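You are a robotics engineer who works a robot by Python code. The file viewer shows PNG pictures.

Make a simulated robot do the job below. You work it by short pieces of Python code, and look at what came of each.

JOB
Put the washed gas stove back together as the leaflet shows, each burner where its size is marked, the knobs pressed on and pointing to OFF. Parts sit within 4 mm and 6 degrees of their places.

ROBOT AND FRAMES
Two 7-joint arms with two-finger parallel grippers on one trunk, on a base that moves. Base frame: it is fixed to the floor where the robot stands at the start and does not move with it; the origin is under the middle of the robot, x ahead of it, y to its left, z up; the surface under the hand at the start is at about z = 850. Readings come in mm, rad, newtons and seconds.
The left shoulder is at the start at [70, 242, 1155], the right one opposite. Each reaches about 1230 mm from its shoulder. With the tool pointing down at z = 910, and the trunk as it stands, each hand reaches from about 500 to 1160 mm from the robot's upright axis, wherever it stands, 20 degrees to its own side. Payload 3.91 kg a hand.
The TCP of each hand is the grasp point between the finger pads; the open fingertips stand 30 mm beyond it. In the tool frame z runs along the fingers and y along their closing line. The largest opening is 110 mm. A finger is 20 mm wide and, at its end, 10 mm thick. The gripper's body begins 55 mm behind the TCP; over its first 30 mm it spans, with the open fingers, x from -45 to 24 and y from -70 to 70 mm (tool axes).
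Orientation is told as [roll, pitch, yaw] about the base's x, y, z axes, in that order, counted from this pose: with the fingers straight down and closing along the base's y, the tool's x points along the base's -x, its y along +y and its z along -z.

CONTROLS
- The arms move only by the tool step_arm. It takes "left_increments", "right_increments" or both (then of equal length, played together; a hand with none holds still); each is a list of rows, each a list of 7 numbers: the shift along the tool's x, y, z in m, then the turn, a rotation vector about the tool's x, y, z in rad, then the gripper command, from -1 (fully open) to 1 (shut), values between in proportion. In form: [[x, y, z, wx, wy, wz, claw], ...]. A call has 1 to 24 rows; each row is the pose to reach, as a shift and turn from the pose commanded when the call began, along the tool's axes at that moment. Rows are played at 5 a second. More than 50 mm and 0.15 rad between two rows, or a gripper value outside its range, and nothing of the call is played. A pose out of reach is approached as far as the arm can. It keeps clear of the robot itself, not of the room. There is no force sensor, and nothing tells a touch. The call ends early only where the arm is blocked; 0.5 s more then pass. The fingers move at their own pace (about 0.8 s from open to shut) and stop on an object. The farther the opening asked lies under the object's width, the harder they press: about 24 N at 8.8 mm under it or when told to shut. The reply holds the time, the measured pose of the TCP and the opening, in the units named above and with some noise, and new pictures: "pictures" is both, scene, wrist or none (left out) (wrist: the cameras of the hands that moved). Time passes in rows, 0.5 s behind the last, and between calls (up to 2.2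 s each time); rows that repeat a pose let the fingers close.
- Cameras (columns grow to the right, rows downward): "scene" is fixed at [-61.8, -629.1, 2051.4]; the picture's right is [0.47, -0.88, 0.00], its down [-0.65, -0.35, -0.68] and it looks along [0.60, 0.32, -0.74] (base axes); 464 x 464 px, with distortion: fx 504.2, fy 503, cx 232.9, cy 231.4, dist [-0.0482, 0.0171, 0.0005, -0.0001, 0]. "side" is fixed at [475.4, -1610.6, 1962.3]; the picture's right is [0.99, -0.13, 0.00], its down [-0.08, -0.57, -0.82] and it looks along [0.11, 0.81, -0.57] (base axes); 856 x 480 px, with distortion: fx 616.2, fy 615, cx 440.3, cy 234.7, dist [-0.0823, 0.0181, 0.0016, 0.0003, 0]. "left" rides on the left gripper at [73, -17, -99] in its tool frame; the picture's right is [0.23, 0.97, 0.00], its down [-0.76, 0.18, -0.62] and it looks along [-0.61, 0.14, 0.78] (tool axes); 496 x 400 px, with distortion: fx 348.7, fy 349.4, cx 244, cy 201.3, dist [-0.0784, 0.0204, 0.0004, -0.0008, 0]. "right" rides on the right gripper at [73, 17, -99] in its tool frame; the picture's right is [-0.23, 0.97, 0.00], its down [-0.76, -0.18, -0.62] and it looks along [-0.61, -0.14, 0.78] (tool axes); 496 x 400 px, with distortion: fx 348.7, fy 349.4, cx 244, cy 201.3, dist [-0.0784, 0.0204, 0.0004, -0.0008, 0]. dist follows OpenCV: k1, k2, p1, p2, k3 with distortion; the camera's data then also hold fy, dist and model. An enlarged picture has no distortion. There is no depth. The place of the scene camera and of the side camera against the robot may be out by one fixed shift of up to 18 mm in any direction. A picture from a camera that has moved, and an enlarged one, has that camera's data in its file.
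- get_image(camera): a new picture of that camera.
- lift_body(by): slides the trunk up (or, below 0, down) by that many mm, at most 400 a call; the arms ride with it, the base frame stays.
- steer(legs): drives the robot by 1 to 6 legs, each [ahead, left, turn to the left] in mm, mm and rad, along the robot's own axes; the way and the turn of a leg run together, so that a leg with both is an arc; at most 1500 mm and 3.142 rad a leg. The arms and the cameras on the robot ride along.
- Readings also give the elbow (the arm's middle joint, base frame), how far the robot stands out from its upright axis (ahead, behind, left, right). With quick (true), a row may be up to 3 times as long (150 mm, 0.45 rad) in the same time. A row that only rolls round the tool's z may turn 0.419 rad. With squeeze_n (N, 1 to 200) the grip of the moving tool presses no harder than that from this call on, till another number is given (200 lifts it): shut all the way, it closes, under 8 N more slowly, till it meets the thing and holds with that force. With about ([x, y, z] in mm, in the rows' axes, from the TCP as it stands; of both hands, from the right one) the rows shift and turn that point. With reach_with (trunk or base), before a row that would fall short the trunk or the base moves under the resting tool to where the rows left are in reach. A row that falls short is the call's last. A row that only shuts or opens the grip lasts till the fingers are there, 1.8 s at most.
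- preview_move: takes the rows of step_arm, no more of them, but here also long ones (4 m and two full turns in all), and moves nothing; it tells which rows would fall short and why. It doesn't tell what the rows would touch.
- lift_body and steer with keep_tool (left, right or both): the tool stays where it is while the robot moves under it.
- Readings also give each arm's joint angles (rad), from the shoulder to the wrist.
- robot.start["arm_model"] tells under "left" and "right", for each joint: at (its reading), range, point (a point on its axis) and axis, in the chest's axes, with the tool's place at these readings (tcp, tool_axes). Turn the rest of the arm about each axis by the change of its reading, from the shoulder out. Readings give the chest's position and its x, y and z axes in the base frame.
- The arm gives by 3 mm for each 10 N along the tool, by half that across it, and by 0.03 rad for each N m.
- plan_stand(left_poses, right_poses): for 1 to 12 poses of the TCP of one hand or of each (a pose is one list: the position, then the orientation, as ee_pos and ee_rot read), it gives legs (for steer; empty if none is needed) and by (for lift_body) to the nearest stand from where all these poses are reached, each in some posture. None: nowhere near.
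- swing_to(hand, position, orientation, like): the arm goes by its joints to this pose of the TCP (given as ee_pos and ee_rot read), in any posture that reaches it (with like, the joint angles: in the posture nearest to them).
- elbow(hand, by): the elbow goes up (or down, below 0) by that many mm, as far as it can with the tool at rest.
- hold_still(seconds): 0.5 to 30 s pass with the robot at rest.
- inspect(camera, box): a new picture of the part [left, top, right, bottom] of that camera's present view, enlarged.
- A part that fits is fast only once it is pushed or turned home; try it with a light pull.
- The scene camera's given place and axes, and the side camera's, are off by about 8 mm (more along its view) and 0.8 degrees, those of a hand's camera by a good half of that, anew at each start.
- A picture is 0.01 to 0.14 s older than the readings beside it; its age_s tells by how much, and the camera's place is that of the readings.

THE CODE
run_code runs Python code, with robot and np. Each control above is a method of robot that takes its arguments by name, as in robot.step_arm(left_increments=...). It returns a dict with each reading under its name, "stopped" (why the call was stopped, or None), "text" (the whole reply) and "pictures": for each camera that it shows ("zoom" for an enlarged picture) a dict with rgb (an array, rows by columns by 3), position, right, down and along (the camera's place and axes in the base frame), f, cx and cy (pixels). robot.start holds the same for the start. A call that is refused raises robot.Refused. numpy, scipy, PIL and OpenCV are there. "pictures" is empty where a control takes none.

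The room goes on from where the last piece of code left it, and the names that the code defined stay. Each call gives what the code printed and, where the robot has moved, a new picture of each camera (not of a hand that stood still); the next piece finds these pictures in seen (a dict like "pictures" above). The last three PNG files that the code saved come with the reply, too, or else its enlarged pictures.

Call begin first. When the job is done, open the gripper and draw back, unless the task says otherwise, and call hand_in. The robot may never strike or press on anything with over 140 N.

Request:
begin()

```text
The code runs in /workdir/runs/start0.
t: 0.0
left_ee_pos: [617.9, 173.6, 1181.6]
left_ee_rot: [0.001, 0.001, 0.0]
left_finger_gap: 110.0
left_joint angles: [1.541, 0.794, -1.063, 2.096, -1.339, 1.997, -1.794]
left_elbow: [475.5, 605.5, 1160.4]
right_ee_pos: [627.3, -391.8, 1155.7]
right_ee_rot: [0.003, 0.0, -0.001]
right_finger_gap: 110.5
right_joint angles: [-0.38, 2.166, 0.499, 2.059, -1.065, 1.356, -2.445]
right_elbow: [218.2, -677.2, 1435.3]
trunk travel left (down, up): [-600.0, 340.0]
robot x, y, heading: [0.1, 0.9, 0.003]
stands out: [690.0, 270.0, 697.0, 783.0]
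chest position: [9.5, -1.6, 1153.7]
chest axes: [[1.0, 0.0, -0.008], [0.0, 1.0, 0.0011], [0.008, -0.0011, 1.0]]
at 0 s; pictures: scene, right, left, side
```

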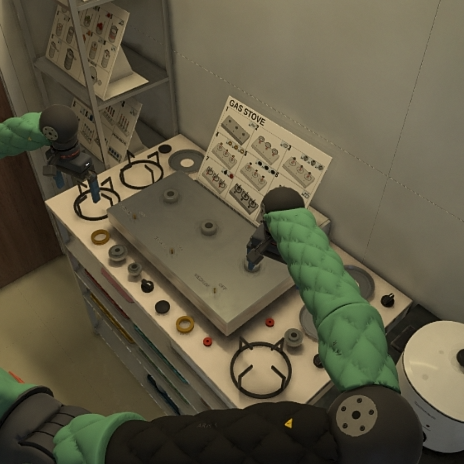

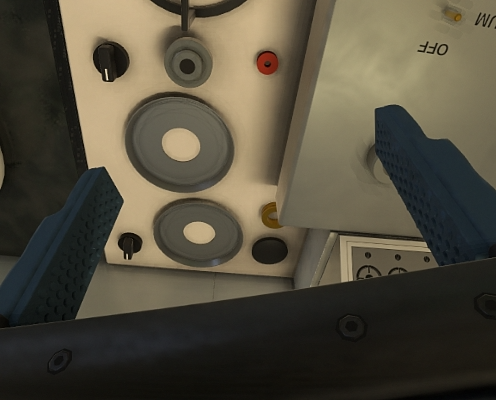

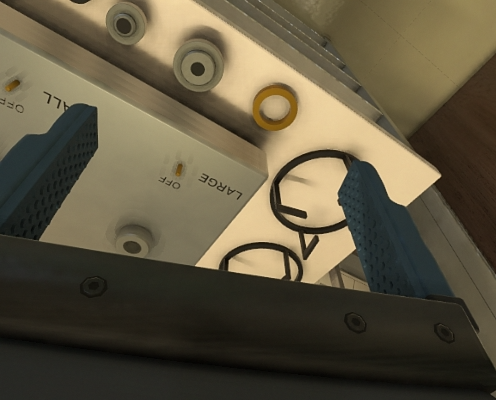

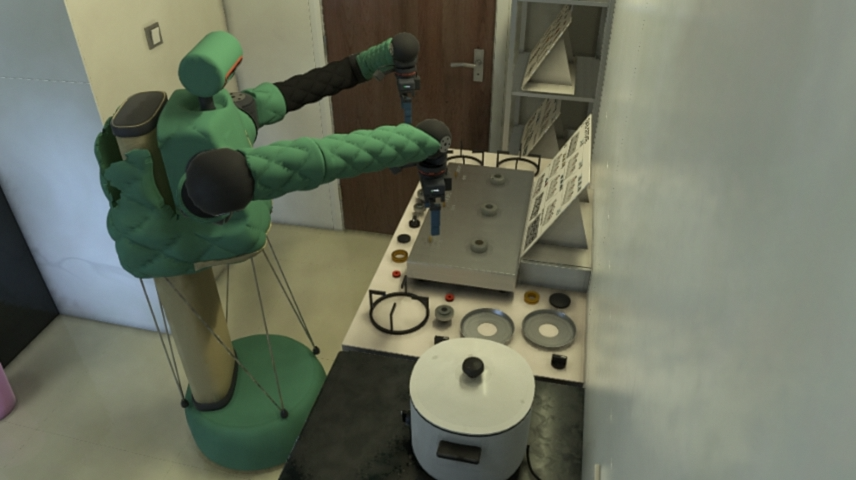

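```python
r=robot.inspect(camera="scene", box=[190,90,340,240])
print(r.keys()); print(r['pictures'].keys(), r['pictures']['zoom']['rgb'].shape)
print({k:(v if k!='rgb' else v.shape) for k,v in r['pictures']['zoom'].items()})
r=robot.inspect(camera="scene", box=[60,130,240,310])
r=robot.inspect(camera="scene", box=[130,240,310,420])
print(robot.start.keys())
print(robot.start['arm_model'])
```

```text
dict_keys(['stopped', 'text', '3.07 times; it has an f, cx and cy of its own', 'pictures'])
dict_keys(['zoom']) (464, 464, 3)
{'position': array([ -61.8, -629.1, 2051.4]), 'right': array([ 0.4712, -0.882 ,  0.    ]), 'down': array([-0.6501, -0.3473, -0.6758]), 'along': array([ 0.5961,  0.3184, -0.737 ]), 'f': 1546.4, 'cx': 132.6, 'cy': 437.4, 'age_s': 0.092, 'rgb': (464, 464, 3)}
dict_keys(['stopped', 'text', 't', 'left_ee_pos', 'left_ee_rot', 'left_finger_gap', 'left_joint angles', 'left_elbow', 'right_ee_pos', 'right_ee_rot', 'right_finger_gap', 'right_joint angles', 'right_elbow', 'trunk travel left (down, up)', 'robot x, y, heading', 'stands out', 'chest position', 'chest axes', 'pictures', 'arm_model'])
{'left': {'at': [1.54147, 0.79395, -1.06343, 2.09631, -1.33797, 1.99701, -1.79472], 'range': [[-1.15192, 2.96706], [-0.40143, 2.56563], [-2.56563, 2.56563], [0.03491, 2.51327], [-2.86234, 2.86234], [-2.00713, 2.00713], [-3.00197, 3.00197]], 'point': [[60.7, 157.1, 1.1], [60.7, 243.8, 1.0], [174.4, 359.5, -1.6], [463.3, 606.7, 10.0], [529.0, 476.5, 84.9], [595.7, 175.3, 226.6], [596.5, 175.2, 171.6]], 'axis': [[0.0, -1.0, 0.0011], [0.0214, 0.0011, 0.9998], [-0.7008, -0.7131, 0.0158], [0.3278, -0.3416, -0.8808], [-0.1965, 0.8873, -0.4173], [0.9748, 0.2227, 0.0144], [-0.015, 0.0009, 0.9999]], 'slides': [False, False, False, False, False, False, False], 'tcp': [598.5, 175.1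, 36.6], 'tool_axes': [[-0.9999, -0.0007, -0.015], [-0.0007, 1.0, -0.001], [0.015, -0.0009, -0.9999]]}, 'right': {'at': [-0.38135, 2.1656, 0.49951, 2.06001, -1.06448, 1.35577, -2.44556], 'range': [[-1.15192, 2.96706], [-0.40143, 2.56563], [-2.56563, 2.56563], [0.03491, 2.51327], [-2.86234, 2.86234], [-2.00713, 2.00713], [-3.00197, 3.00197]], 'point': [[60.7, -154.6, 1.4], [60.7, -241.2, 1.5], [93.9, -375.5, 86.3], [206.9, -678.8, 286.0], [350.7, -601.3, 271.7], [606.4, -388.9, 202.9], [607.3, -388.9, 148.0]], 'axis': [[0.0, -1.0, 0.0011], [-0.9311, 0.0004, 0.3646], [0.2043, -0.8276, 0.5227], [-0.1808, 0.4929, 0.8511], [0.7532, 0.6258, -0.2024], [-0.6408, 0.7677, -0.0109], [0.0155, -0.0013, -0.9999]], 'slides': [False, False, False, False, False, False, False], 'tcp': [609.4, -389.1, 13.0], 'tool_axes': [[-0.9999, 0.0004, -0.0155], [0.0004, 1.0, -0.0013], [0.0155, -0.0013, -0.9999]]}}
at 0 s; pictures: 002_zoom.png, 003_zoom.png, 004_zoom.png
```

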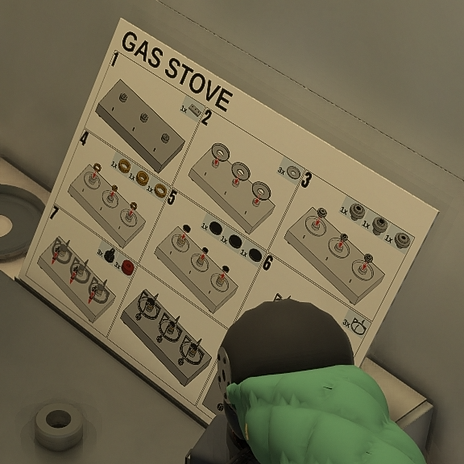

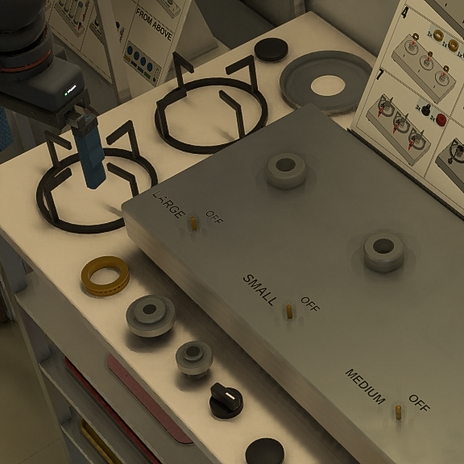

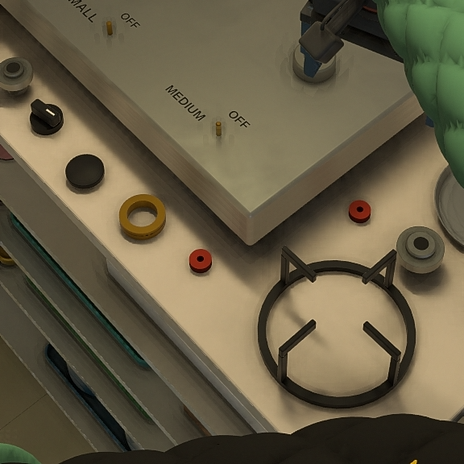

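```python
src = r'''
import numpy as np, cv2, time
from scipy.spatial.transform import Rotation as Rot
from PIL import Image
R0=np.diag([-1.,1.,-1.])
def rpy2R(rpy): return Rot.from_euler('xyz',rpy).as_matrix()@R0
def R2rpy(R): return Rot.from_matrix(R@R0.T).as_euler('xyz')
def save(img,name,scale=1):
    im=Image.fromarray(np.ascontiguousarray(img).astype(np.uint8))
    if scale!=1: im=im.resize((int(im.width*scale),int(im.height*scale)),Image.LANCZOS)
    im.save(name)
def camK(p):
    K=np.array([[p['f'],0,p['cx']],[0,p.get('fy',p['f']),p['cy']],[0,0,1.]])
    d=np.array(p.get('dist',[0,0,0,0,0]),float)
    return K,d
def camR(p):
    M=np.array([p['right'],p['down'],p['along']],float)
    U,_,Vt=np.linalg.svd(M); return U@Vt
def ray(p,uv):
    K,d=camK(p)
    n=cv2.undistortPoints(np.array(uv,float).reshape(-1,1,2),K,d).reshape(-1,2)
    v=np.c_[n,np.ones(len(n))]@camR(p)
    v/=np.linalg.norm(v,axis=1)[:,None]
    return v if np.ndim(uv)>1 else v[0]
def onz(p,uv,z):
    v=ray(p,uv); o=np.array(p['position'],float)
    t=(z-o[2])/v[...,2]
    return o+v*t[...,None] if np.ndim(uv)>1 else o+v*t
def proj(p,X):
    K,d=camK(p)
    Xc=(np.array(X,float).reshape(-1,3)-p['position'])@camR(p).T
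    uv,_=cv2.projectPoints(Xc,np.zeros(3),np.zeros(3),K,d)
    uv=uv.reshape(-1,2)
    return uv if np.ndim(X)>1 else uv[0]
def tri(obs):
    A=np.zeros((3,3));b=np.zeros(3)
    for p,uv in obs:
        v=ray(p,uv);M=np.eye(3)-np.outer(v,v);A+=M;b+=M@p['position']
    X=np.linalg.solve(A,b)
    return X,[round(float(np.linalg.norm(np.cross(X-p['position'],ray(p,uv)))),2) for p,uv in obs]
'''
open('h.py','w').write(src); exec(src)
np.set_printoptions(precision=3,suppress=True,linewidth=160)
print({k:(v if k!='rgb' else v.shape) for k,v in robot.start['pictures']['left'].items()})
ims=[]
for b in ([215,100,265,150],[245,120,295,170],[275,140,325,190],[200,130,250,180],[228,148,278,198],[195,155,245,205]):
    ims.append(robot.inspect(camera='scene',box=b)['pictures']['zoom']['rgb'])
save(np.vstack([np.hstack(ims[:3]),np.hstack(ims[3:])]),'a.png')
```

```text
{'position': array([ 545.7,  155.6, 1280.5]), 'right': array([-0.229,  0.974,  0.002]), 'down': array([0.762, 0.178, 0.623]), 'along': array([ 0.606,  0.144, -0.783]), 'f': 348.7, 'cx': 244.0, 'cy': 201.3, 'fy': 349.4, 'dist': array([-0.078,  0.02 ,  0.   , -0.001,  0.   ]), 'model': 'radial', 'age_s': 0.048, 'rgb': (400, 496, 3)}
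at 0 s; pictures: a.png
```

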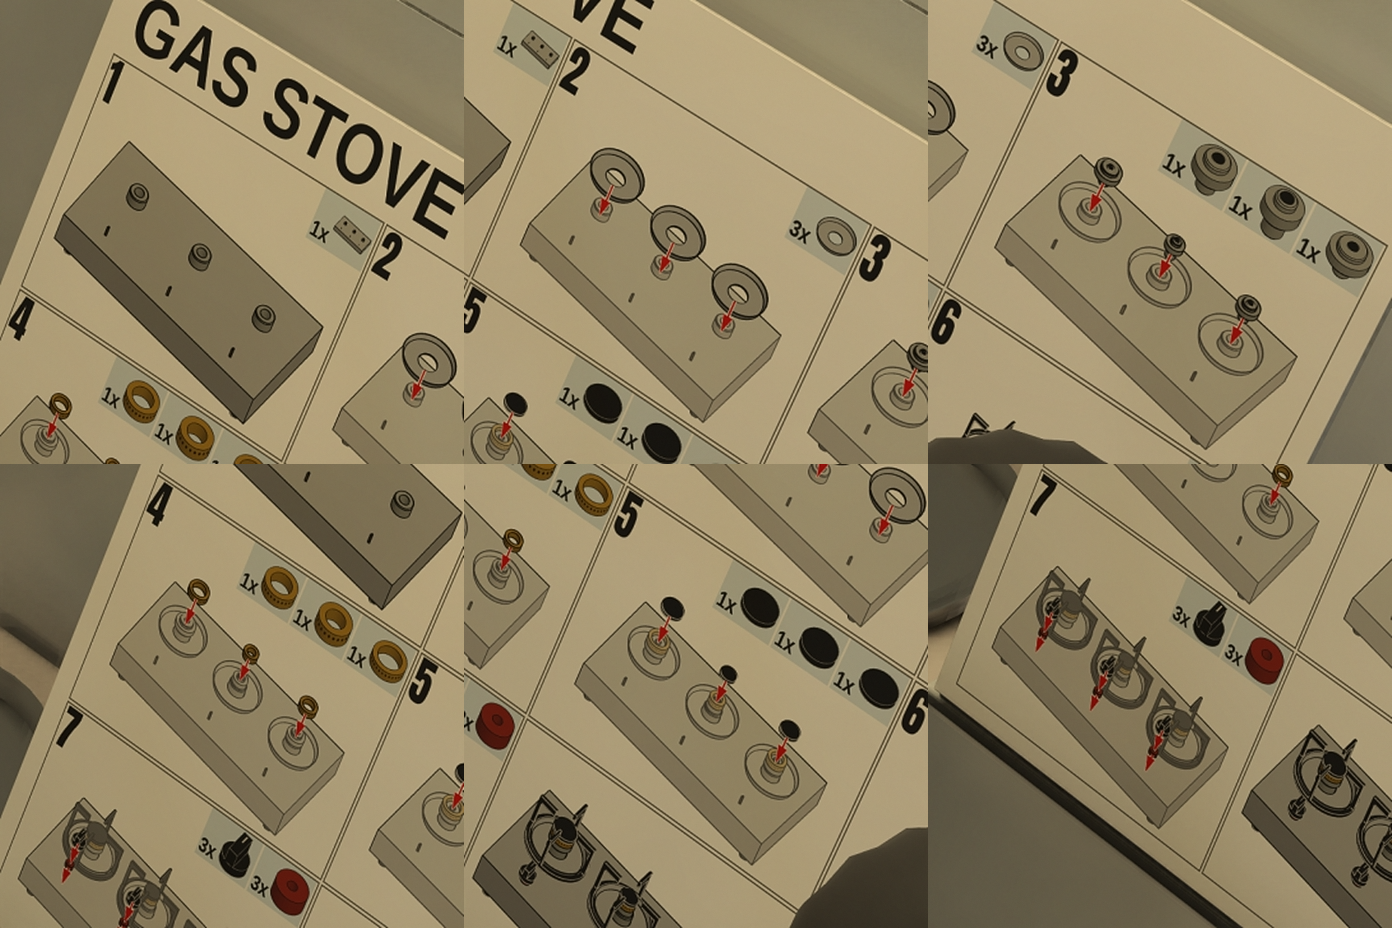

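```python
src2 = r'''
def upd(r):
    global last
    if 'left_ee_pos' in r: last=r
    return r
def meas(h,r=None):
    r=r or last
    return np.array(r[h+'_ee_pos'],float),rpy2R(r[h+'_ee_rot'])
def resync(h):
    cmd[h]=meas(h)
def g2c(gap): return float(np.clip(1-2*gap/110.,-1,1))
def path(h,pos,R,step,astep,start=None):
    p0,Ra=start if start is not None else cmd[h]
    pos=np.array(pos,float)
    rv=Rot.from_matrix(Ra.T@R).as_rotvec()
    n=int(max(1,np.ceil(np.linalg.norm(pos-p0)/step),np.ceil(np.linalg.norm(rv)/astep)))
    return [(p0+(pos-p0)*(i/n),Ra@Rot.from_rotvec(rv*i/n).as_matrix()) for i in range(1,n+1)]
def rows_of(h,poses,gs):
    p0,Ra=cmd[h]
    return [list(map(float,list(Ra.T@(p-p0)/1000)+list(Rot.from_matrix(Ra.T@R).as_rotvec())+[g])) for (p,R),g in zip(poses,gs)]
def play(h,poses,gs=None,**kw):
    if gs is None: gs=[grip[h]]*len(poses)
    r=None
    for i in range(0,len(poses),24):
        ps=poses[i:i+24];g=gs[i:i+24]
        r=upd(robot.step_arm(**{h+'_increments':rows_of(h,ps,g)},**kw))
        cmd[h]=ps[-1];grip[h]=g[-1]
        if r['stopped']:
            print('STOPPED',r['stopped'],r['text']);resync(h);raise RuntimeError('stopped')
    return r
def move(h,pos=None,R=None,gap=None,step=40,astep=0.13,hold=0,**kw):
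    if pos is None: pos=cmd[h][0]
    if R is None: R=cmd[h][1]
    R=np.array(R,float)
    if R.shape==(3,): R=rpy2R(R)
    ps=path(h,pos,R,step,astep); ps+= [ps[-1]]*hold
    g=grip[h] if gap is None else g2c(gap)
    r=play(h,ps,[g]*len(ps),**kw)
    return r
def rel(h,d,**kw): return move(h,cmd[h][0]+np.array(d,float),**kw)
def st(h):
    p,R=meas(h)
    print(h,'pos',p,'rpy',R2rpy(R),'gap',last[h+'_finger_gap'],'cmd',cmd[h][0],R2rpy(cmd[h][1]),'q',last[h+'_joint angles'],'t',last['t'])
def prev(h,pos,R):
    R=np.array(R,float)
    if R.shape==(3,): R=rpy2R(R)
    return robot.preview_move(**{h+'_increments':rows_of(h,[(np.array(pos,float),R)],[grip[h]])})['text']
def img(c): 
    return robot.get_image(camera=c)['pictures'][c]
def zoom(c,box): 
    return robot.inspect(camera=c,box=[int(round(v)) for v in box])['pictures']['zoom']
def zoomat(c,uv,half):
    W,H={'scene':(464,464),'side':(856,480)}.get(c,(496,400))
    hw=half*W/H
    x=np.clip(uv[0],hw,W-hw);y=np.clip(uv[1],half,H-half)
    return zoom(c,[x-hw,y-half,x+hw,y+half])
'''
open('h2.py','w').write(src2); exec(src2)
last=robot.start
cmd={h:meas(h) for h in('left','right')}
grip={'left':-1.,'right':-1.}
S0=robot.start['pictures']
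for n,uv,z in [('postL',(171,194),930),('postS',(209,226),930),('suppR',(261,368),850),('suppL1',(97,203),850),('suppL2',(141,174),850),('trayL',(184,161),850),('knobR',(388,300),860),('corner',(229,329),920),('corner',(107,210),920),('corner',(179,171),920)]:
    print(n,onz(S0['scene'],uv,z))
print(prev('right',[600,-560,1200],[0,0,0]))
```

```text
postL [896.06  110.095 930.   ]
postS [830.575 -69.815 930.   ]
suppR [ 519.011 -401.542  850.   ]
suppL1 [807.373 362.494 850.   ]
suppL2 [1002.401  316.543  850.   ]
trayL [1138.032  217.813  850.   ]
knobR [ 875.521 -631.855  860.   ]
corner [ 545.504 -293.254  920.   ]
corner [746.349 256.239 920.   ]
corner [1014.496  155.225  920.   ]
every row is in reach
at 0 s; pictures: scene, side
```

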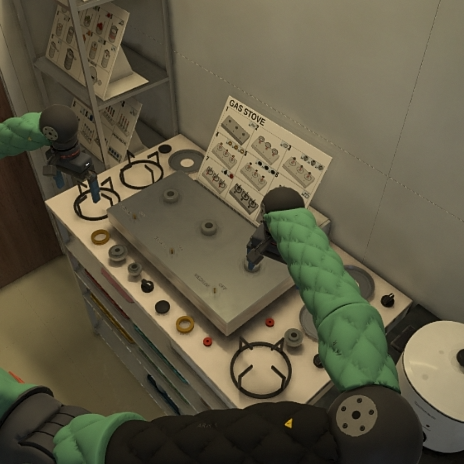

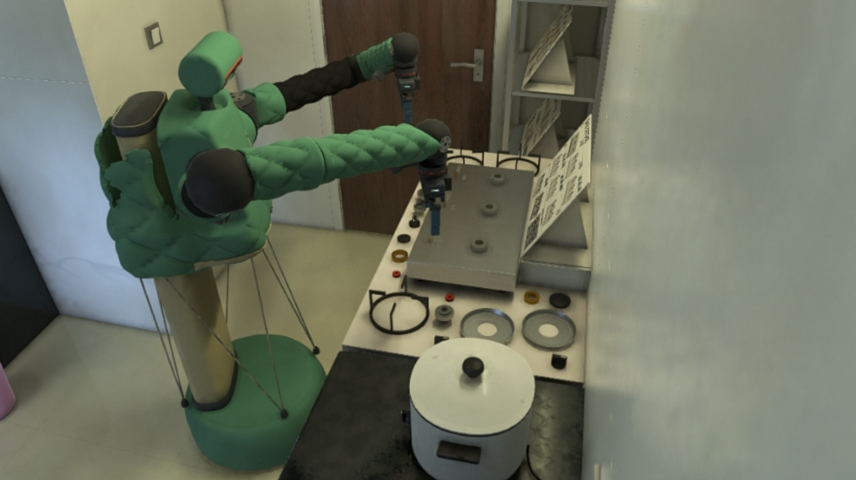

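```python
for n,a,b in [('potknob',(463,357),(473,366)),('leafTR',(333,157),(591,178)),('leafTL',(229,96),(591,115)),('postL',(171,194),(498,177)),('postS',(209,226),(489,208)),('red',(270,322),(450,297)),('red',(208,341),(396,273)),('knob',(388,299),(559,360))]:
    print(n,tri([(S0['scene'],a),(S0['side'],b)]))
r=move('right',[500,-500,1250],[0,0,-0.35])
st('right')
```

```text
potknob (array([ 639.694, -814.69 , 1085.331]), [8.94, 8.94])
leafTR (array([1008.822, -363.416, 1205.03 ]), [16.32, 16.32])
leafTL (array([1150.99 ,   31.194, 1193.004]), [14.04, 14.04])
postL (array([889.961, 102.041, 957.831]), [14.04, 14.04])
postS (array([824.707, -75.24 , 956.366]), [12.41, 12.41])
red (array([ 662.521, -359.255,  863.797]), [13.09, 13.09])
red (array([ 526.192, -240.355,  869.176]), [11.83, 11.83])
knob (array([ 888.481, -626.891,  866.289]), [12.07, 12.07])
right pos [ 501.5 -499.9 1252.3] rpy [-0.004  0.004 -0.349] gap 110.5 cmd [ 500. -500. 1250.] [ 0.    0.   -0.35] q [0.162, 1.885, 0.276, 2.122, -1.07, 1.761, -2.175] t 2.3
at 2 s; pictures: scene, right, side
```

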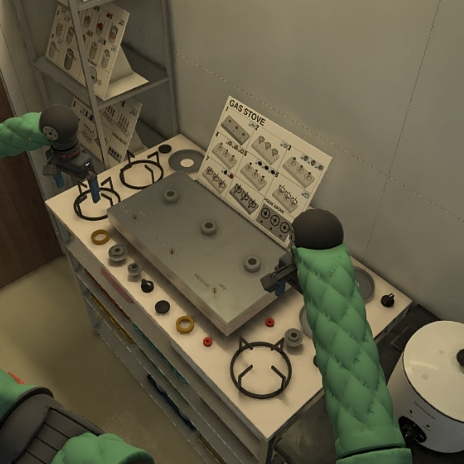

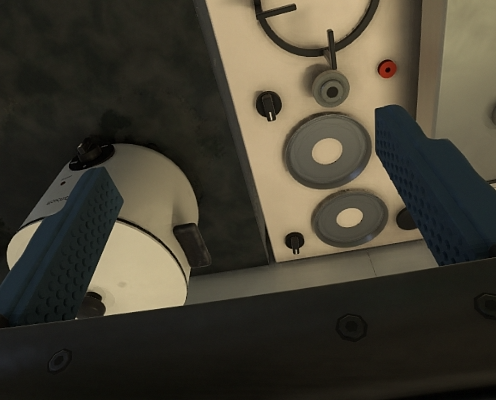

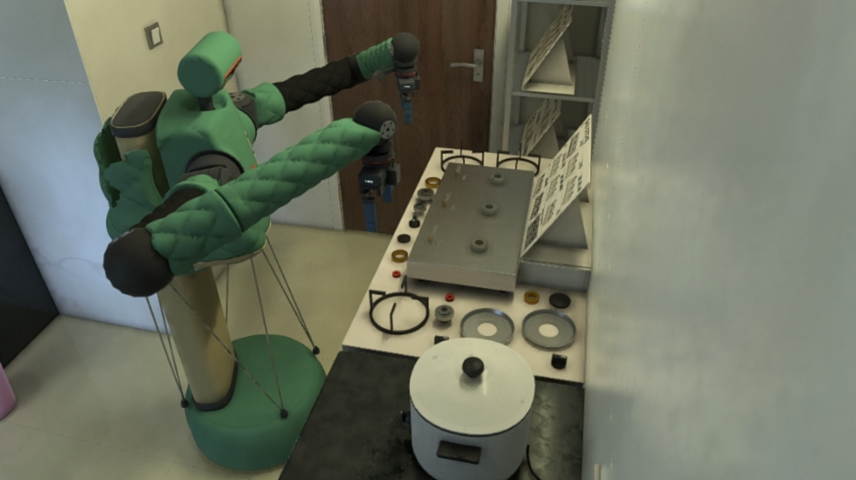

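```python
ims=[]
for b in ([268,170,318,220],[198,157,238,197],[222,175,268,221],[252,194,302,244]):
    ims.append(zoom('scene',b)['rgb'])
save(np.vstack([np.hstack(ims[:2]),np.hstack(ims[2:])]),'a.png',1.5)
```

```text
at 2 s; pictures: a.png
```

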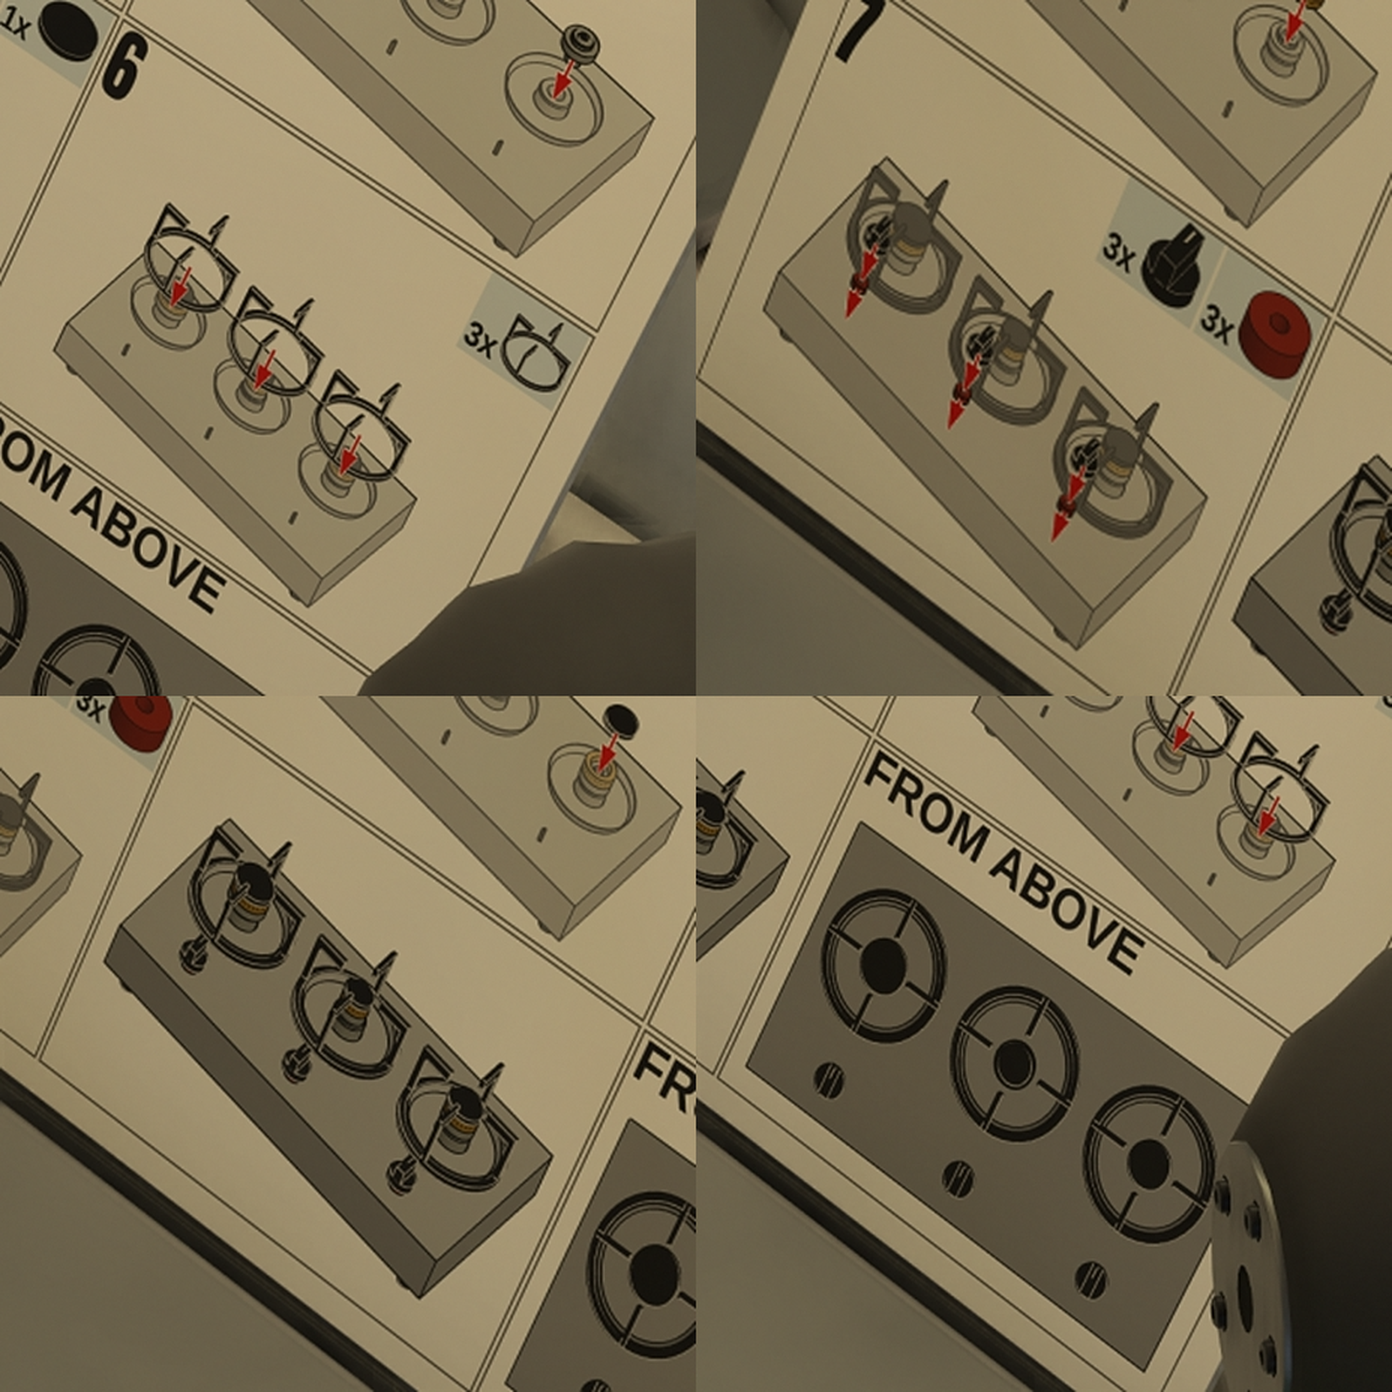

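```python
A=[]
for i in range(12):
    r=upd(robot.hold_still(seconds=0.5)); A.append(list(r['right_ee_pos'])+list(r['right_ee_rot'])+list(r['left_ee_pos'])+list(r['left_ee_rot'])+[r['right_finger_gap']]+list(r['robot x, y, heading']))
A=np.array(A);print(A.mean(0).round(4).tolist());print(A.std(0).round(4).tolist())
P=[img('right') for i in range(4)]
for p in P: print(p['position'].tolist(),p['right'].tolist(),p['along'].tolist())
print(r['right_ee_pos'],r['right_ee_rot'],r['right_joint angles'])
th=-0.351;U=np.array([np.cos(th),np.sin(th),0]);V=np.array([-np.sin(th),np.cos(th),0])
for n,uv in [('tFL',(45,203)),('tFR',(268,441)),('tBR',(411,301)),('tBL',(181,134)),('capL',(165,149)),('trayL',(184,161)),('knobR',(388,300)),('red',(208,341))]:
    X=onz(seen['scene'],uv,850);print(n,X,X@U,X@V)
```

```text
[501.6, -500.1167, 1252.1, -0.002, 0.004, -0.349, 617.9, 173.6917, 1181.7083, 0.001, 0.001, 0.0, 110.5, 0.1, 0.9, 0.003]
[0.0, 0.0553, 0.0, 0.0, 0.0, 0.0, 0.0, 0.0276, 0.0276, 0.0, 0.0, 0.0, 0.0, 0.0, 0.0, 0.0]
[438.3, -458.4, 1351.5] [0.5463, 0.8375, -0.0044] [0.5176, -0.3417, -0.7844]
[438.3, -458.4, 1351.5] [0.5463, 0.8375, -0.0044] [0.5176, -0.3417, -0.7844]
[438.3, -458.4, 1351.5] [0.5463, 0.8375, -0.0044] [0.5176, -0.3417, -0.7844]
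[438.3, -458.4, 1351.5] [0.5463, 0.8375, -0.0044] [0.5176, -0.3417, -0.7844]
[501.6, -500.1, 1252.1] [-0.002, 0.004, -0.349] [0.162, 1.885, 0.276, 2.122, -1.07, 1.761, -2.175]
tFL [722.995 521.502 850.   ] 499.6020854948602 738.2980399729441
tFR [ 357.434 -498.802  850.   ] 507.1474714319481 -345.4912573323267
tBR [ 911.243 -692.064  850.   ] 1093.641423606636 -336.5495619095214
tBL [1274.142  316.536  850.   ] 1087.620083023855 735.3336330405094
capL [1164.909  319.844  850.   ] 983.9096041764207 700.8814786470608
trayL [1138.032  217.813  850.   ] 993.753445955094 595.8302599777012
knobR [ 883.388 -631.878  850.   ] 1046.7907793027246 -289.61058507970995
red [ 523.341 -240.337  850.   ] 574.0690038328039 -45.739337895754474
at 8 s; pictures: scene, side
```

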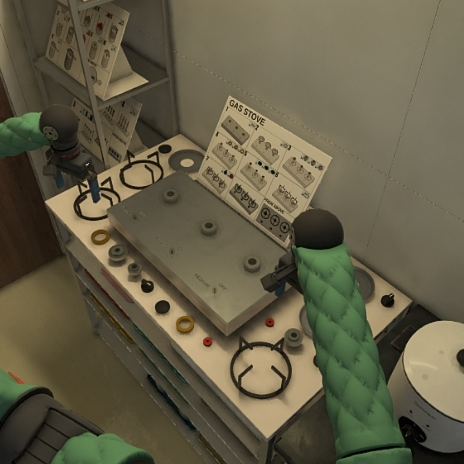

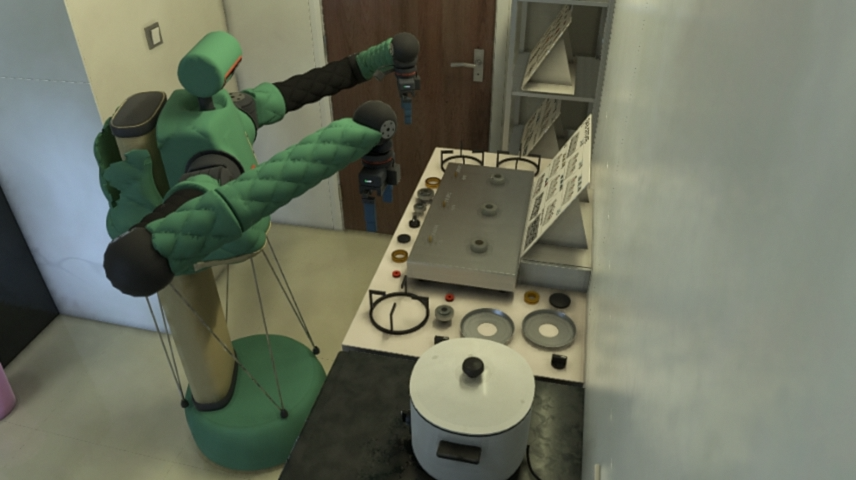

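```python
r=upd(robot.steer(legs=[[0,0,-0.354],[15,200,0]]))
print(r['text'])
resync('left');resync('right')
```

```text
t: 11.7
left_ee_pos: [721.8, 126.0, 1181.0]
left_ee_rot: [0.001, 0.002, -0.358]
left_finger_gap: 110.0
left_joint angles: [1.539, 0.794, -1.065, 2.093, -1.339, 1.998, -1.798]
left_elbow: [736.9, 581.2, 1162.1]
right_ee_pos: [376.9, -463.9, 1251.5]
right_ee_rot: [-0.005, -0.001, -0.707]
right_finger_gap: 110.5
right_joint angles: [0.166, 1.881, 0.274, 2.126, -1.075, 1.761, -2.173]
right_elbow: [-110.4, -552.8, 1336.0]
trunk travel left (down, up): [-600.0, 340.0]
robot x, y, heading: [84.1, 181.8, -0.358]
stands out: [673.0, 270.0, 697.0, 851.0]
chest position: [90.5, 175.5, 1153.4]
chest axes: [[0.9364, -0.3508, -0.0068], [0.3508, 0.9364, 0.001], [0.0061, -0.0033, 1.0]]
at 12 s; pictures: scene, right, left, side
```

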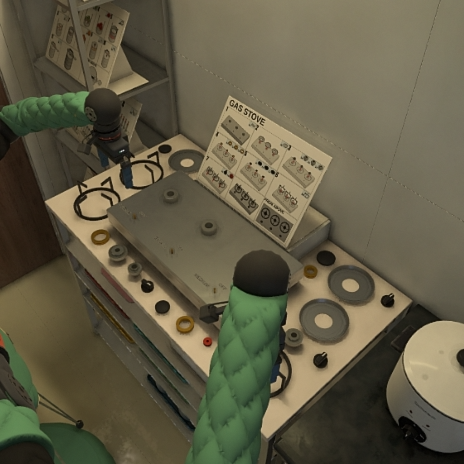

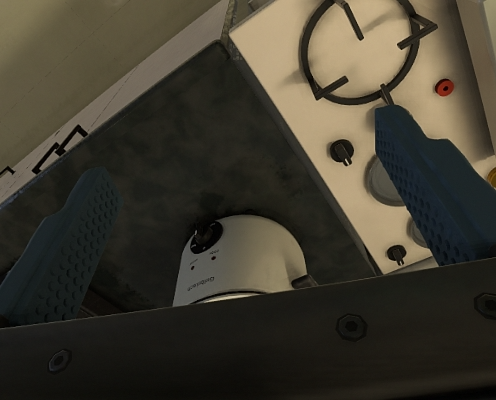

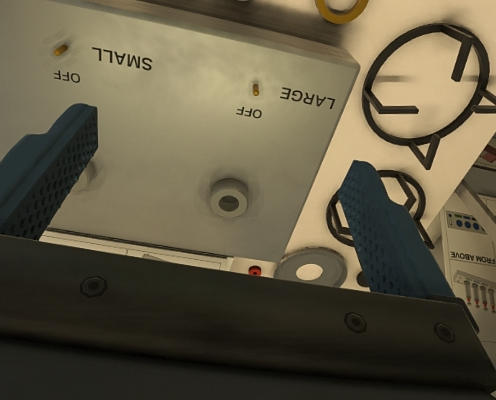

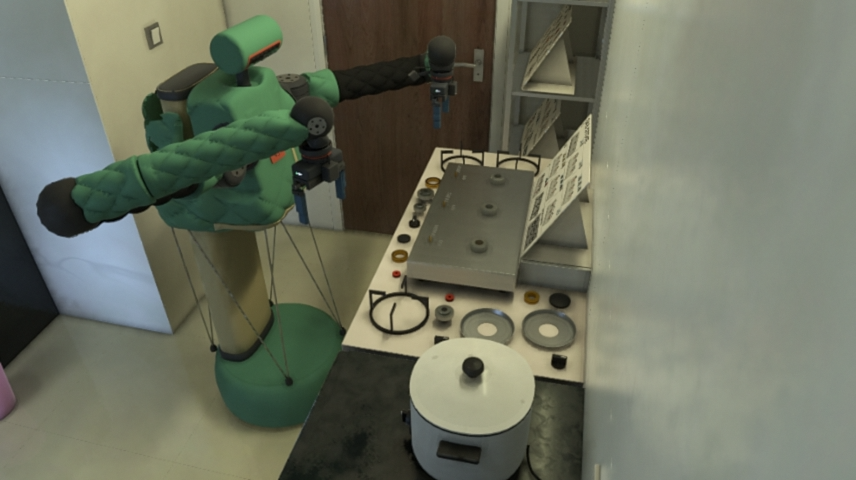

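```python
src3 = r'''
TH=-0.351
RW=Rot.from_euler('z',-TH).as_matrix()   # base -> W
def meas(h,r=None):
    r=r or last
    return RW@np.array(r[h+'_ee_pos'],float),RW@rpy2R(r[h+'_ee_rot'])
def camW(p):
    q=dict(p)
    for k in('position','right','down','along'): q[k]=RW@np.array(p[k],float)
    return q
def img(c): return camW(robot.get_image(camera=c)['pictures'][c])
def zoom(c,box): return camW(robot.inspect(camera=c,box=[int(round(v)) for v in box])['pictures']['zoom'])
def mosaic(tiles,f=None):
    f=f or tiles[0]['f']
    ext=[]
    for t in tiles:
        H,W=t['rgb'].shape[:2]
        ext.append([(0-t['cx'])/t['f']*f,(0-t['cy'])/t['f']*f,(W-1-t['cx'])/t['f']*f,(H-1-t['cy'])/t['f']*f])
    ext=np.array(ext);x0,y0=np.floor(ext[:,:2].min(0));x1,y1=np.ceil(ext[:,2:].max(0))
    W,H=int(x1-x0+1),int(y1-y0+1)
    acc=np.zeros((H,W,3),np.float32);wt=np.zeros((H,W),np.float32)
    for t in tiles:
        s=f/t['f'];M=np.array([[s,0,-t['cx']*s-x0],[0,s,-t['cy']*s-y0]])
        h_,w_=t['rgb'].shape[:2]
        w=np.minimum.outer(np.minimum(np.arange(h_),h_-1-np.arange(h_)),np.minimum(np.arange(w_),w_-1-np.arange(w_))).astype(np.float32)+0.01
        a=cv2.warpAffine(t['rgb'].astype(np.float32),M,(W,H),flags=cv2.INTER_CUBIC,borderMode=cv2.BORDER_REPLICATE)
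        ww=cv2.warpAffine(w,M,(W,H))
        acc+=a*ww[...,None];wt+=ww
    q={k:tiles[0][k] for k in('position','right','down','along')}
    q.update(rgb=np.clip(acc/np.maximum(wt,1e-6)[...,None],0,255).astype(np.uint8),f=f,cx=-x0,cy=-y0)
    return q
def hires(c,box=(0,0,496,280),k=3):
    w,h=496/k,400/k
    nx=int(np.ceil((box[2]-box[0]-w)/(w*0.92)-1e-6))+1;ny=int(np.ceil((box[3]-box[1]-h)/(h*0.92)-1e-6))+1
    xs=np.linspace(box[0],max(box[0],box[2]-w),max(nx,1));ys=np.linspace(box[1],max(box[1],box[3]-h),max(ny,1))
    q=mosaic([zoom(c,[x,y,x+w,y+h]) for y in ys for x in xs])
    q['hand']=c;q['tool']=meas(c);q['cmd']=cmd[c];q['q']=last[c+'_joint angles']
    return q
'''
open('h3.py','w').write(src3); exec(src3)
upd(robot.hold_still(seconds=0.5))
resync('left');resync('right');st('left');st('right')
t0=time.time()
z=zoom('left',[100,50,265,183]);print({k:v for k,v in z.items() if k!='rgb'},z['rgb'].shape)
q=hires('left',(0,0,496,256));print(time.time()-t0,q['rgb'].shape,q['f'],q['cx'],q['cy'])
save(q['rgb'],'a.png')
p=img('left');P,R=meas('left');print(R.T@(p['position']-P),camR(p)@R)
p=img('right');P,R=meas('right');print(R.T@(p['position']-P),camR(p)@R)
```

```text
left pos [ 634.195  366.08  1181.2  ] rpy [ 0.001  0.002 -0.007] gap 110.0 cmd [ 634.195  366.08  1181.2  ] [ 0.001  0.002 -0.007] q [1.539, 0.796, -1.063, 2.093, -1.339, 1.998, -1.799] t 12.2
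right pos [ 513.025 -306.383 1251.7  ] rpy [-0.005 -0.001 -0.356] gap 110.5 cmd [ 513.025 -306.383 1251.7  ] [-0.005 -0.001 -0.356] q [0.164, 1.883, 0.276, 2.128, -1.075, 1.759, -2.171] t 12.2
{'position': array([ 562.902,  349.347, 1280.2  ]), 'right': array([-0.22 ,  0.975,  0.002]), 'down': array([0.763, 0.171, 0.623]), 'along': array([ 0.607,  0.138, -0.782]), 'f': 1004.2, 'cx': 429.8, 'cy': 446.8, 'age_s': 0.019} (394, 496, 3)
4.653703689575195 (743, 1447, 3) 955.5 710.0 585.0
[ 71.372 -17.133 -98.875] [[ 0.227  0.974 -0.   ]
 [-0.761  0.177 -0.624]
 [-0.608  0.142  0.781]]
[ 75.025  18.312 -99.768] [[-0.226  0.974 -0.001]
 [-0.761 -0.177 -0.624]
 [-0.608 -0.141  0.782]]
at 12 s; pictures: scene, side, a.png
```

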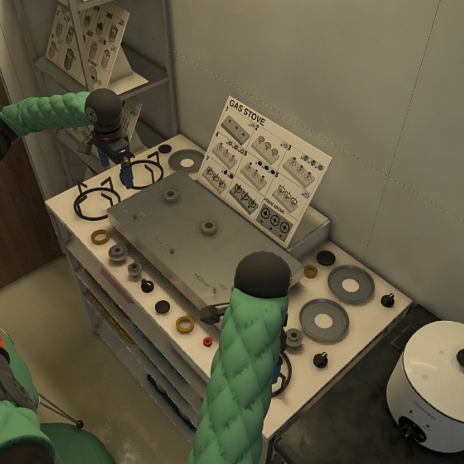

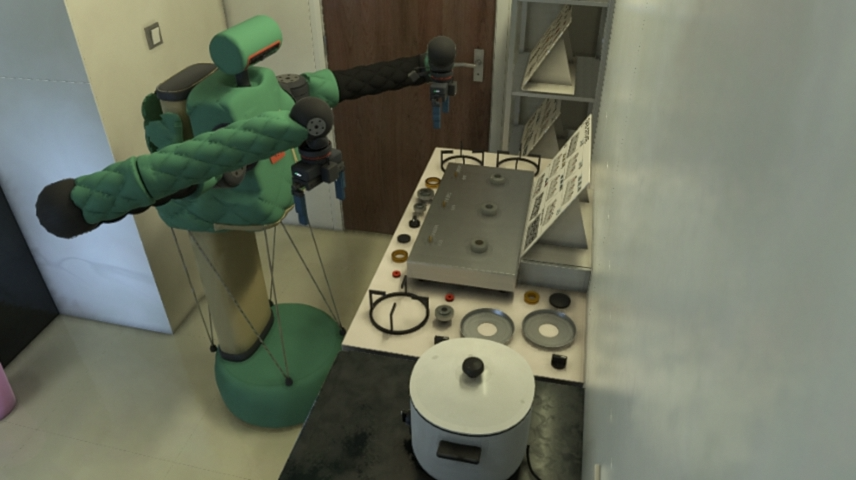

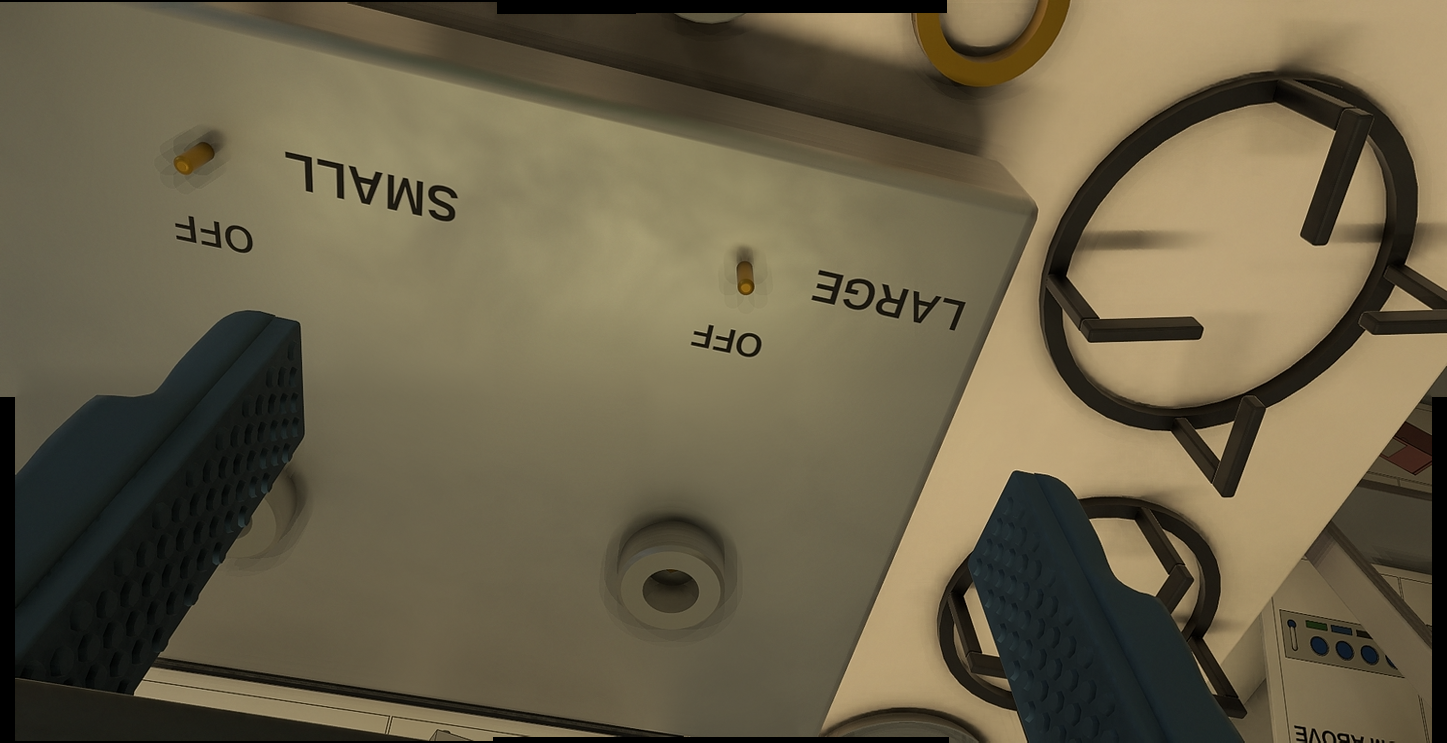

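```python
src4 = r'''
CAMPOS={'left':np.array([73,-17,-99.]),'right':np.array([73,17,-99.])}
CAMROT={'left':np.array([[0.227,0.974,0],[-0.761,0.177,-0.624],[-0.608,0.142,0.781]]),'right':np.array([[-0.227,0.974,0],[-0.761,-0.177,-0.624],[-0.608,-0.142,0.781]])}
def lookpose(h,target,dist,rpy,uv=(244,110)):
    R=rpy2R(rpy);d=np.array([(uv[0]-244)/348.7,(uv[1]-201.3)/349.4,1.]);d/=np.linalg.norm(d)
    d=R@(d@CAMROT[h])
    return np.array(target,float)-dist*d-R@CAMPOS[h],R
def prevs(h,poses):
    return robot.preview_move(**{h+'_increments':rows_of(h,poses,[grip[h]]*len(poses))})['text']
'''
open('h4.py','w').write(src4); exec(src4)
views={'left':[q],'right':[]}
print(onz(q,(745,262),925),onz(q,(210,150),925),onz(q,(670,590),945))
T=[680,310,925]
spec=[(300,[0,0,0]),(260,[0,0,0.6]),(260,[0,0,-0.6]),(280,[0,0,-1.2]),(280,[0,0.3,-0.6]),(280,[0,-0.25,0]),(260,[0.3,0,0]),(260,[-0.3,0,0]),(250,[0,0.35,0]),(280,[0,0,1.1])]
PL=[lookpose('left',T,d,r) for d,r in spec]
for p,R in PL: print(p,prevs('left',[(p,R)]))
```

```text
[684.857 390.955 925.   ] [687.666 199.548 925.   ] [829.707 391.734 945.   ]
[ 634.243  299.208 1100.016] every row is in reach
[ 659.305  287.256 1063.48 ] every row is in reach
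[ 651.303  321.047 1063.48 ] every row is in reach
[ 657.957  342.029 1081.748] every row is in reach
[ 683.349  296.879 1085.93 ] every row is in reach
[ 604.557  301.061 1067.514] every row is in reach
[ 650.078  262.307 1055.201] every row is in reach
[ 650.078  344.154 1059.389] every row is in reach
[ 699.963  303.84  1055.408] every row is in reach
[ 670.802  272.223 1081.748] every row is in reach
at 12 s; pictures: scene, side
```

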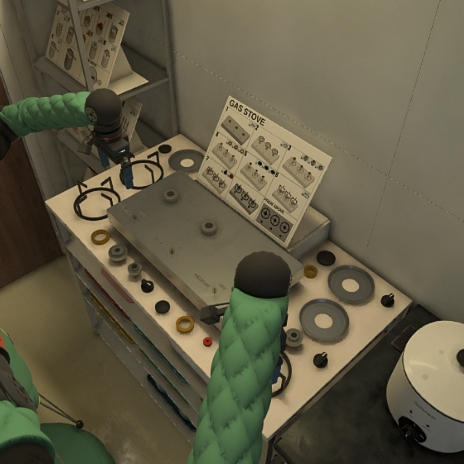

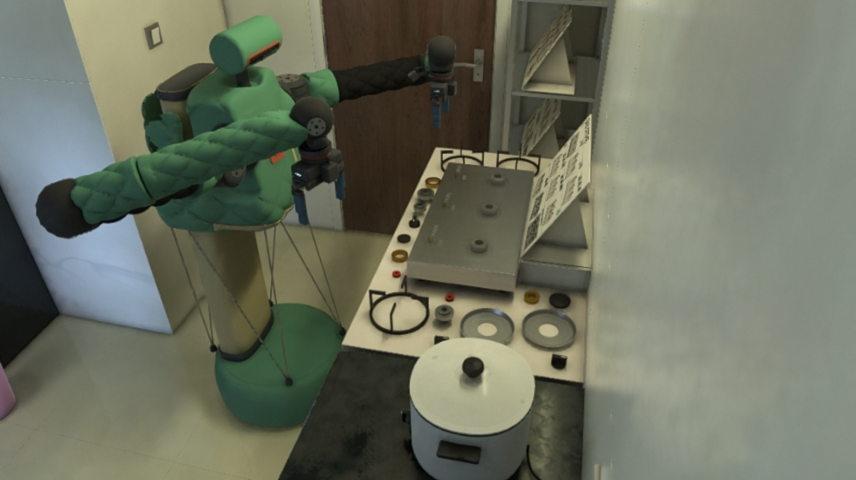

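```python
def settle(s=0.5): return upd(robot.hold_still(seconds=s))
def shot(h,box=(0,0,496,256),k=3):
    settle(); return hires(h,box,k)
for p,R in PL:
    move('left',p,R); q=shot('left'); views['left'].append(q)
    P,Rm=q['tool']
    print((P-p).round(2),Rot.from_matrix(Rm@R.T).as_rotvec().round(4),(Rm.T@(q['position']-P)).round(2),(R.T@(q['position']-p)).round(2),Rot.from_matrix(CAMROT['left'].T@camR(q)@Rm).as_rotvec().round(4),last['chest position'])
def sheet(ims,cols,w):
    ims=[cv2.resize(i,(w,int(w*ims[0].shape[0]/ims[0].shape[1])),interpolation=cv2.INTER_AREA) for i in ims]
    while len(ims)%cols: ims.append(ims[0]*0)
    return np.vstack([np.hstack(ims[i:i+cols]) for i in range(0,len(ims),cols)])
save(sheet([v['rgb'] for v in views['left']],3,520),'a.png')
```

```text
[-0.27 -0.3   1.38] [ 0.004 -0.001  0.001] [ 72.66 -16.37 -99.64] [  73.01  -17.14 -100.88] [-0.002 -0.001  0.003] [90.2, 172.6, 1154.2]
[ 0.96 -0.23 -0.08] [ 0.    -0.002 -0.   ] [  72.19  -15.74 -100.63] [  71.72  -16.38 -100.42] [-0.001 -0.002  0.001] [90.3, 172.5, 1153.7]
[0.94 0.1  0.32] [ 0.002 -0.     0.001] [  73.43  -16.21 -100.06] [  72.59  -15.87 -100.42] [-0.001 -0.001  0.001] [90.4, 175.5, 1145.8]
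[-1.15 -0.47 -0.15] [ 0.002 -0.002  0.01 ] [  73.43  -16.42 -100.78] [  73.14  -18.7  -100.65] [-0.    -0.001  0.001] [90.4, 175.2, 1143.4]
[ 1.33 -0.91 -0.43] [ 0.002 -0.002  0.   ] [  73.3   -16.58 -100.47] [  71.61  -16.92 -100.5 ] [-0.    -0.001 -0.002] [90.2, 174.4, 1139.6]
[0.34 1.36 0.59] [-0.     0.004  0.003] [ 71.74 -17.59 -99.98] [  70.82  -16.51 -100.74] [-0.001 -0.001  0.001] [88.8, 174.9, 1135.5]
[-0.49 -0.49  0.5 ] [-0.    -0.003 -0.001] [ 72.09 -16.5  -98.6 ] [ 72.89 -16.82 -98.99] [-0.002 -0.003 -0.001] [89.5, 173.5, 1137.8]
[ 1.34 -0.1   0.01] [-0.001 -0.003 -0.003] [ 71.21 -17.08 -98.58] [ 70.13 -16.81 -98.44] [-0.    -0.002 -0.   ] [89.4, 175.2, 1137.4]
[-1.06 -0.75  1.39] [ 0.003 -0.004  0.002] [  74.41  -15.55 -100.14] [  76.24  -16.71 -100.76] [-0.    -0.002  0.   ] [89.5, 173.5, 1141.5]
[-0.43  0.29  1.75] [ 0.001 -0.001 -0.003] [ 74.36 -17.65 -98.47] [  74.44  -16.92 -100.15] [ 0.001 -0.002 -0.002] [89.9, 173.8, 1138.8]
at 37 s; pictures: scene, left, side, a.png
```

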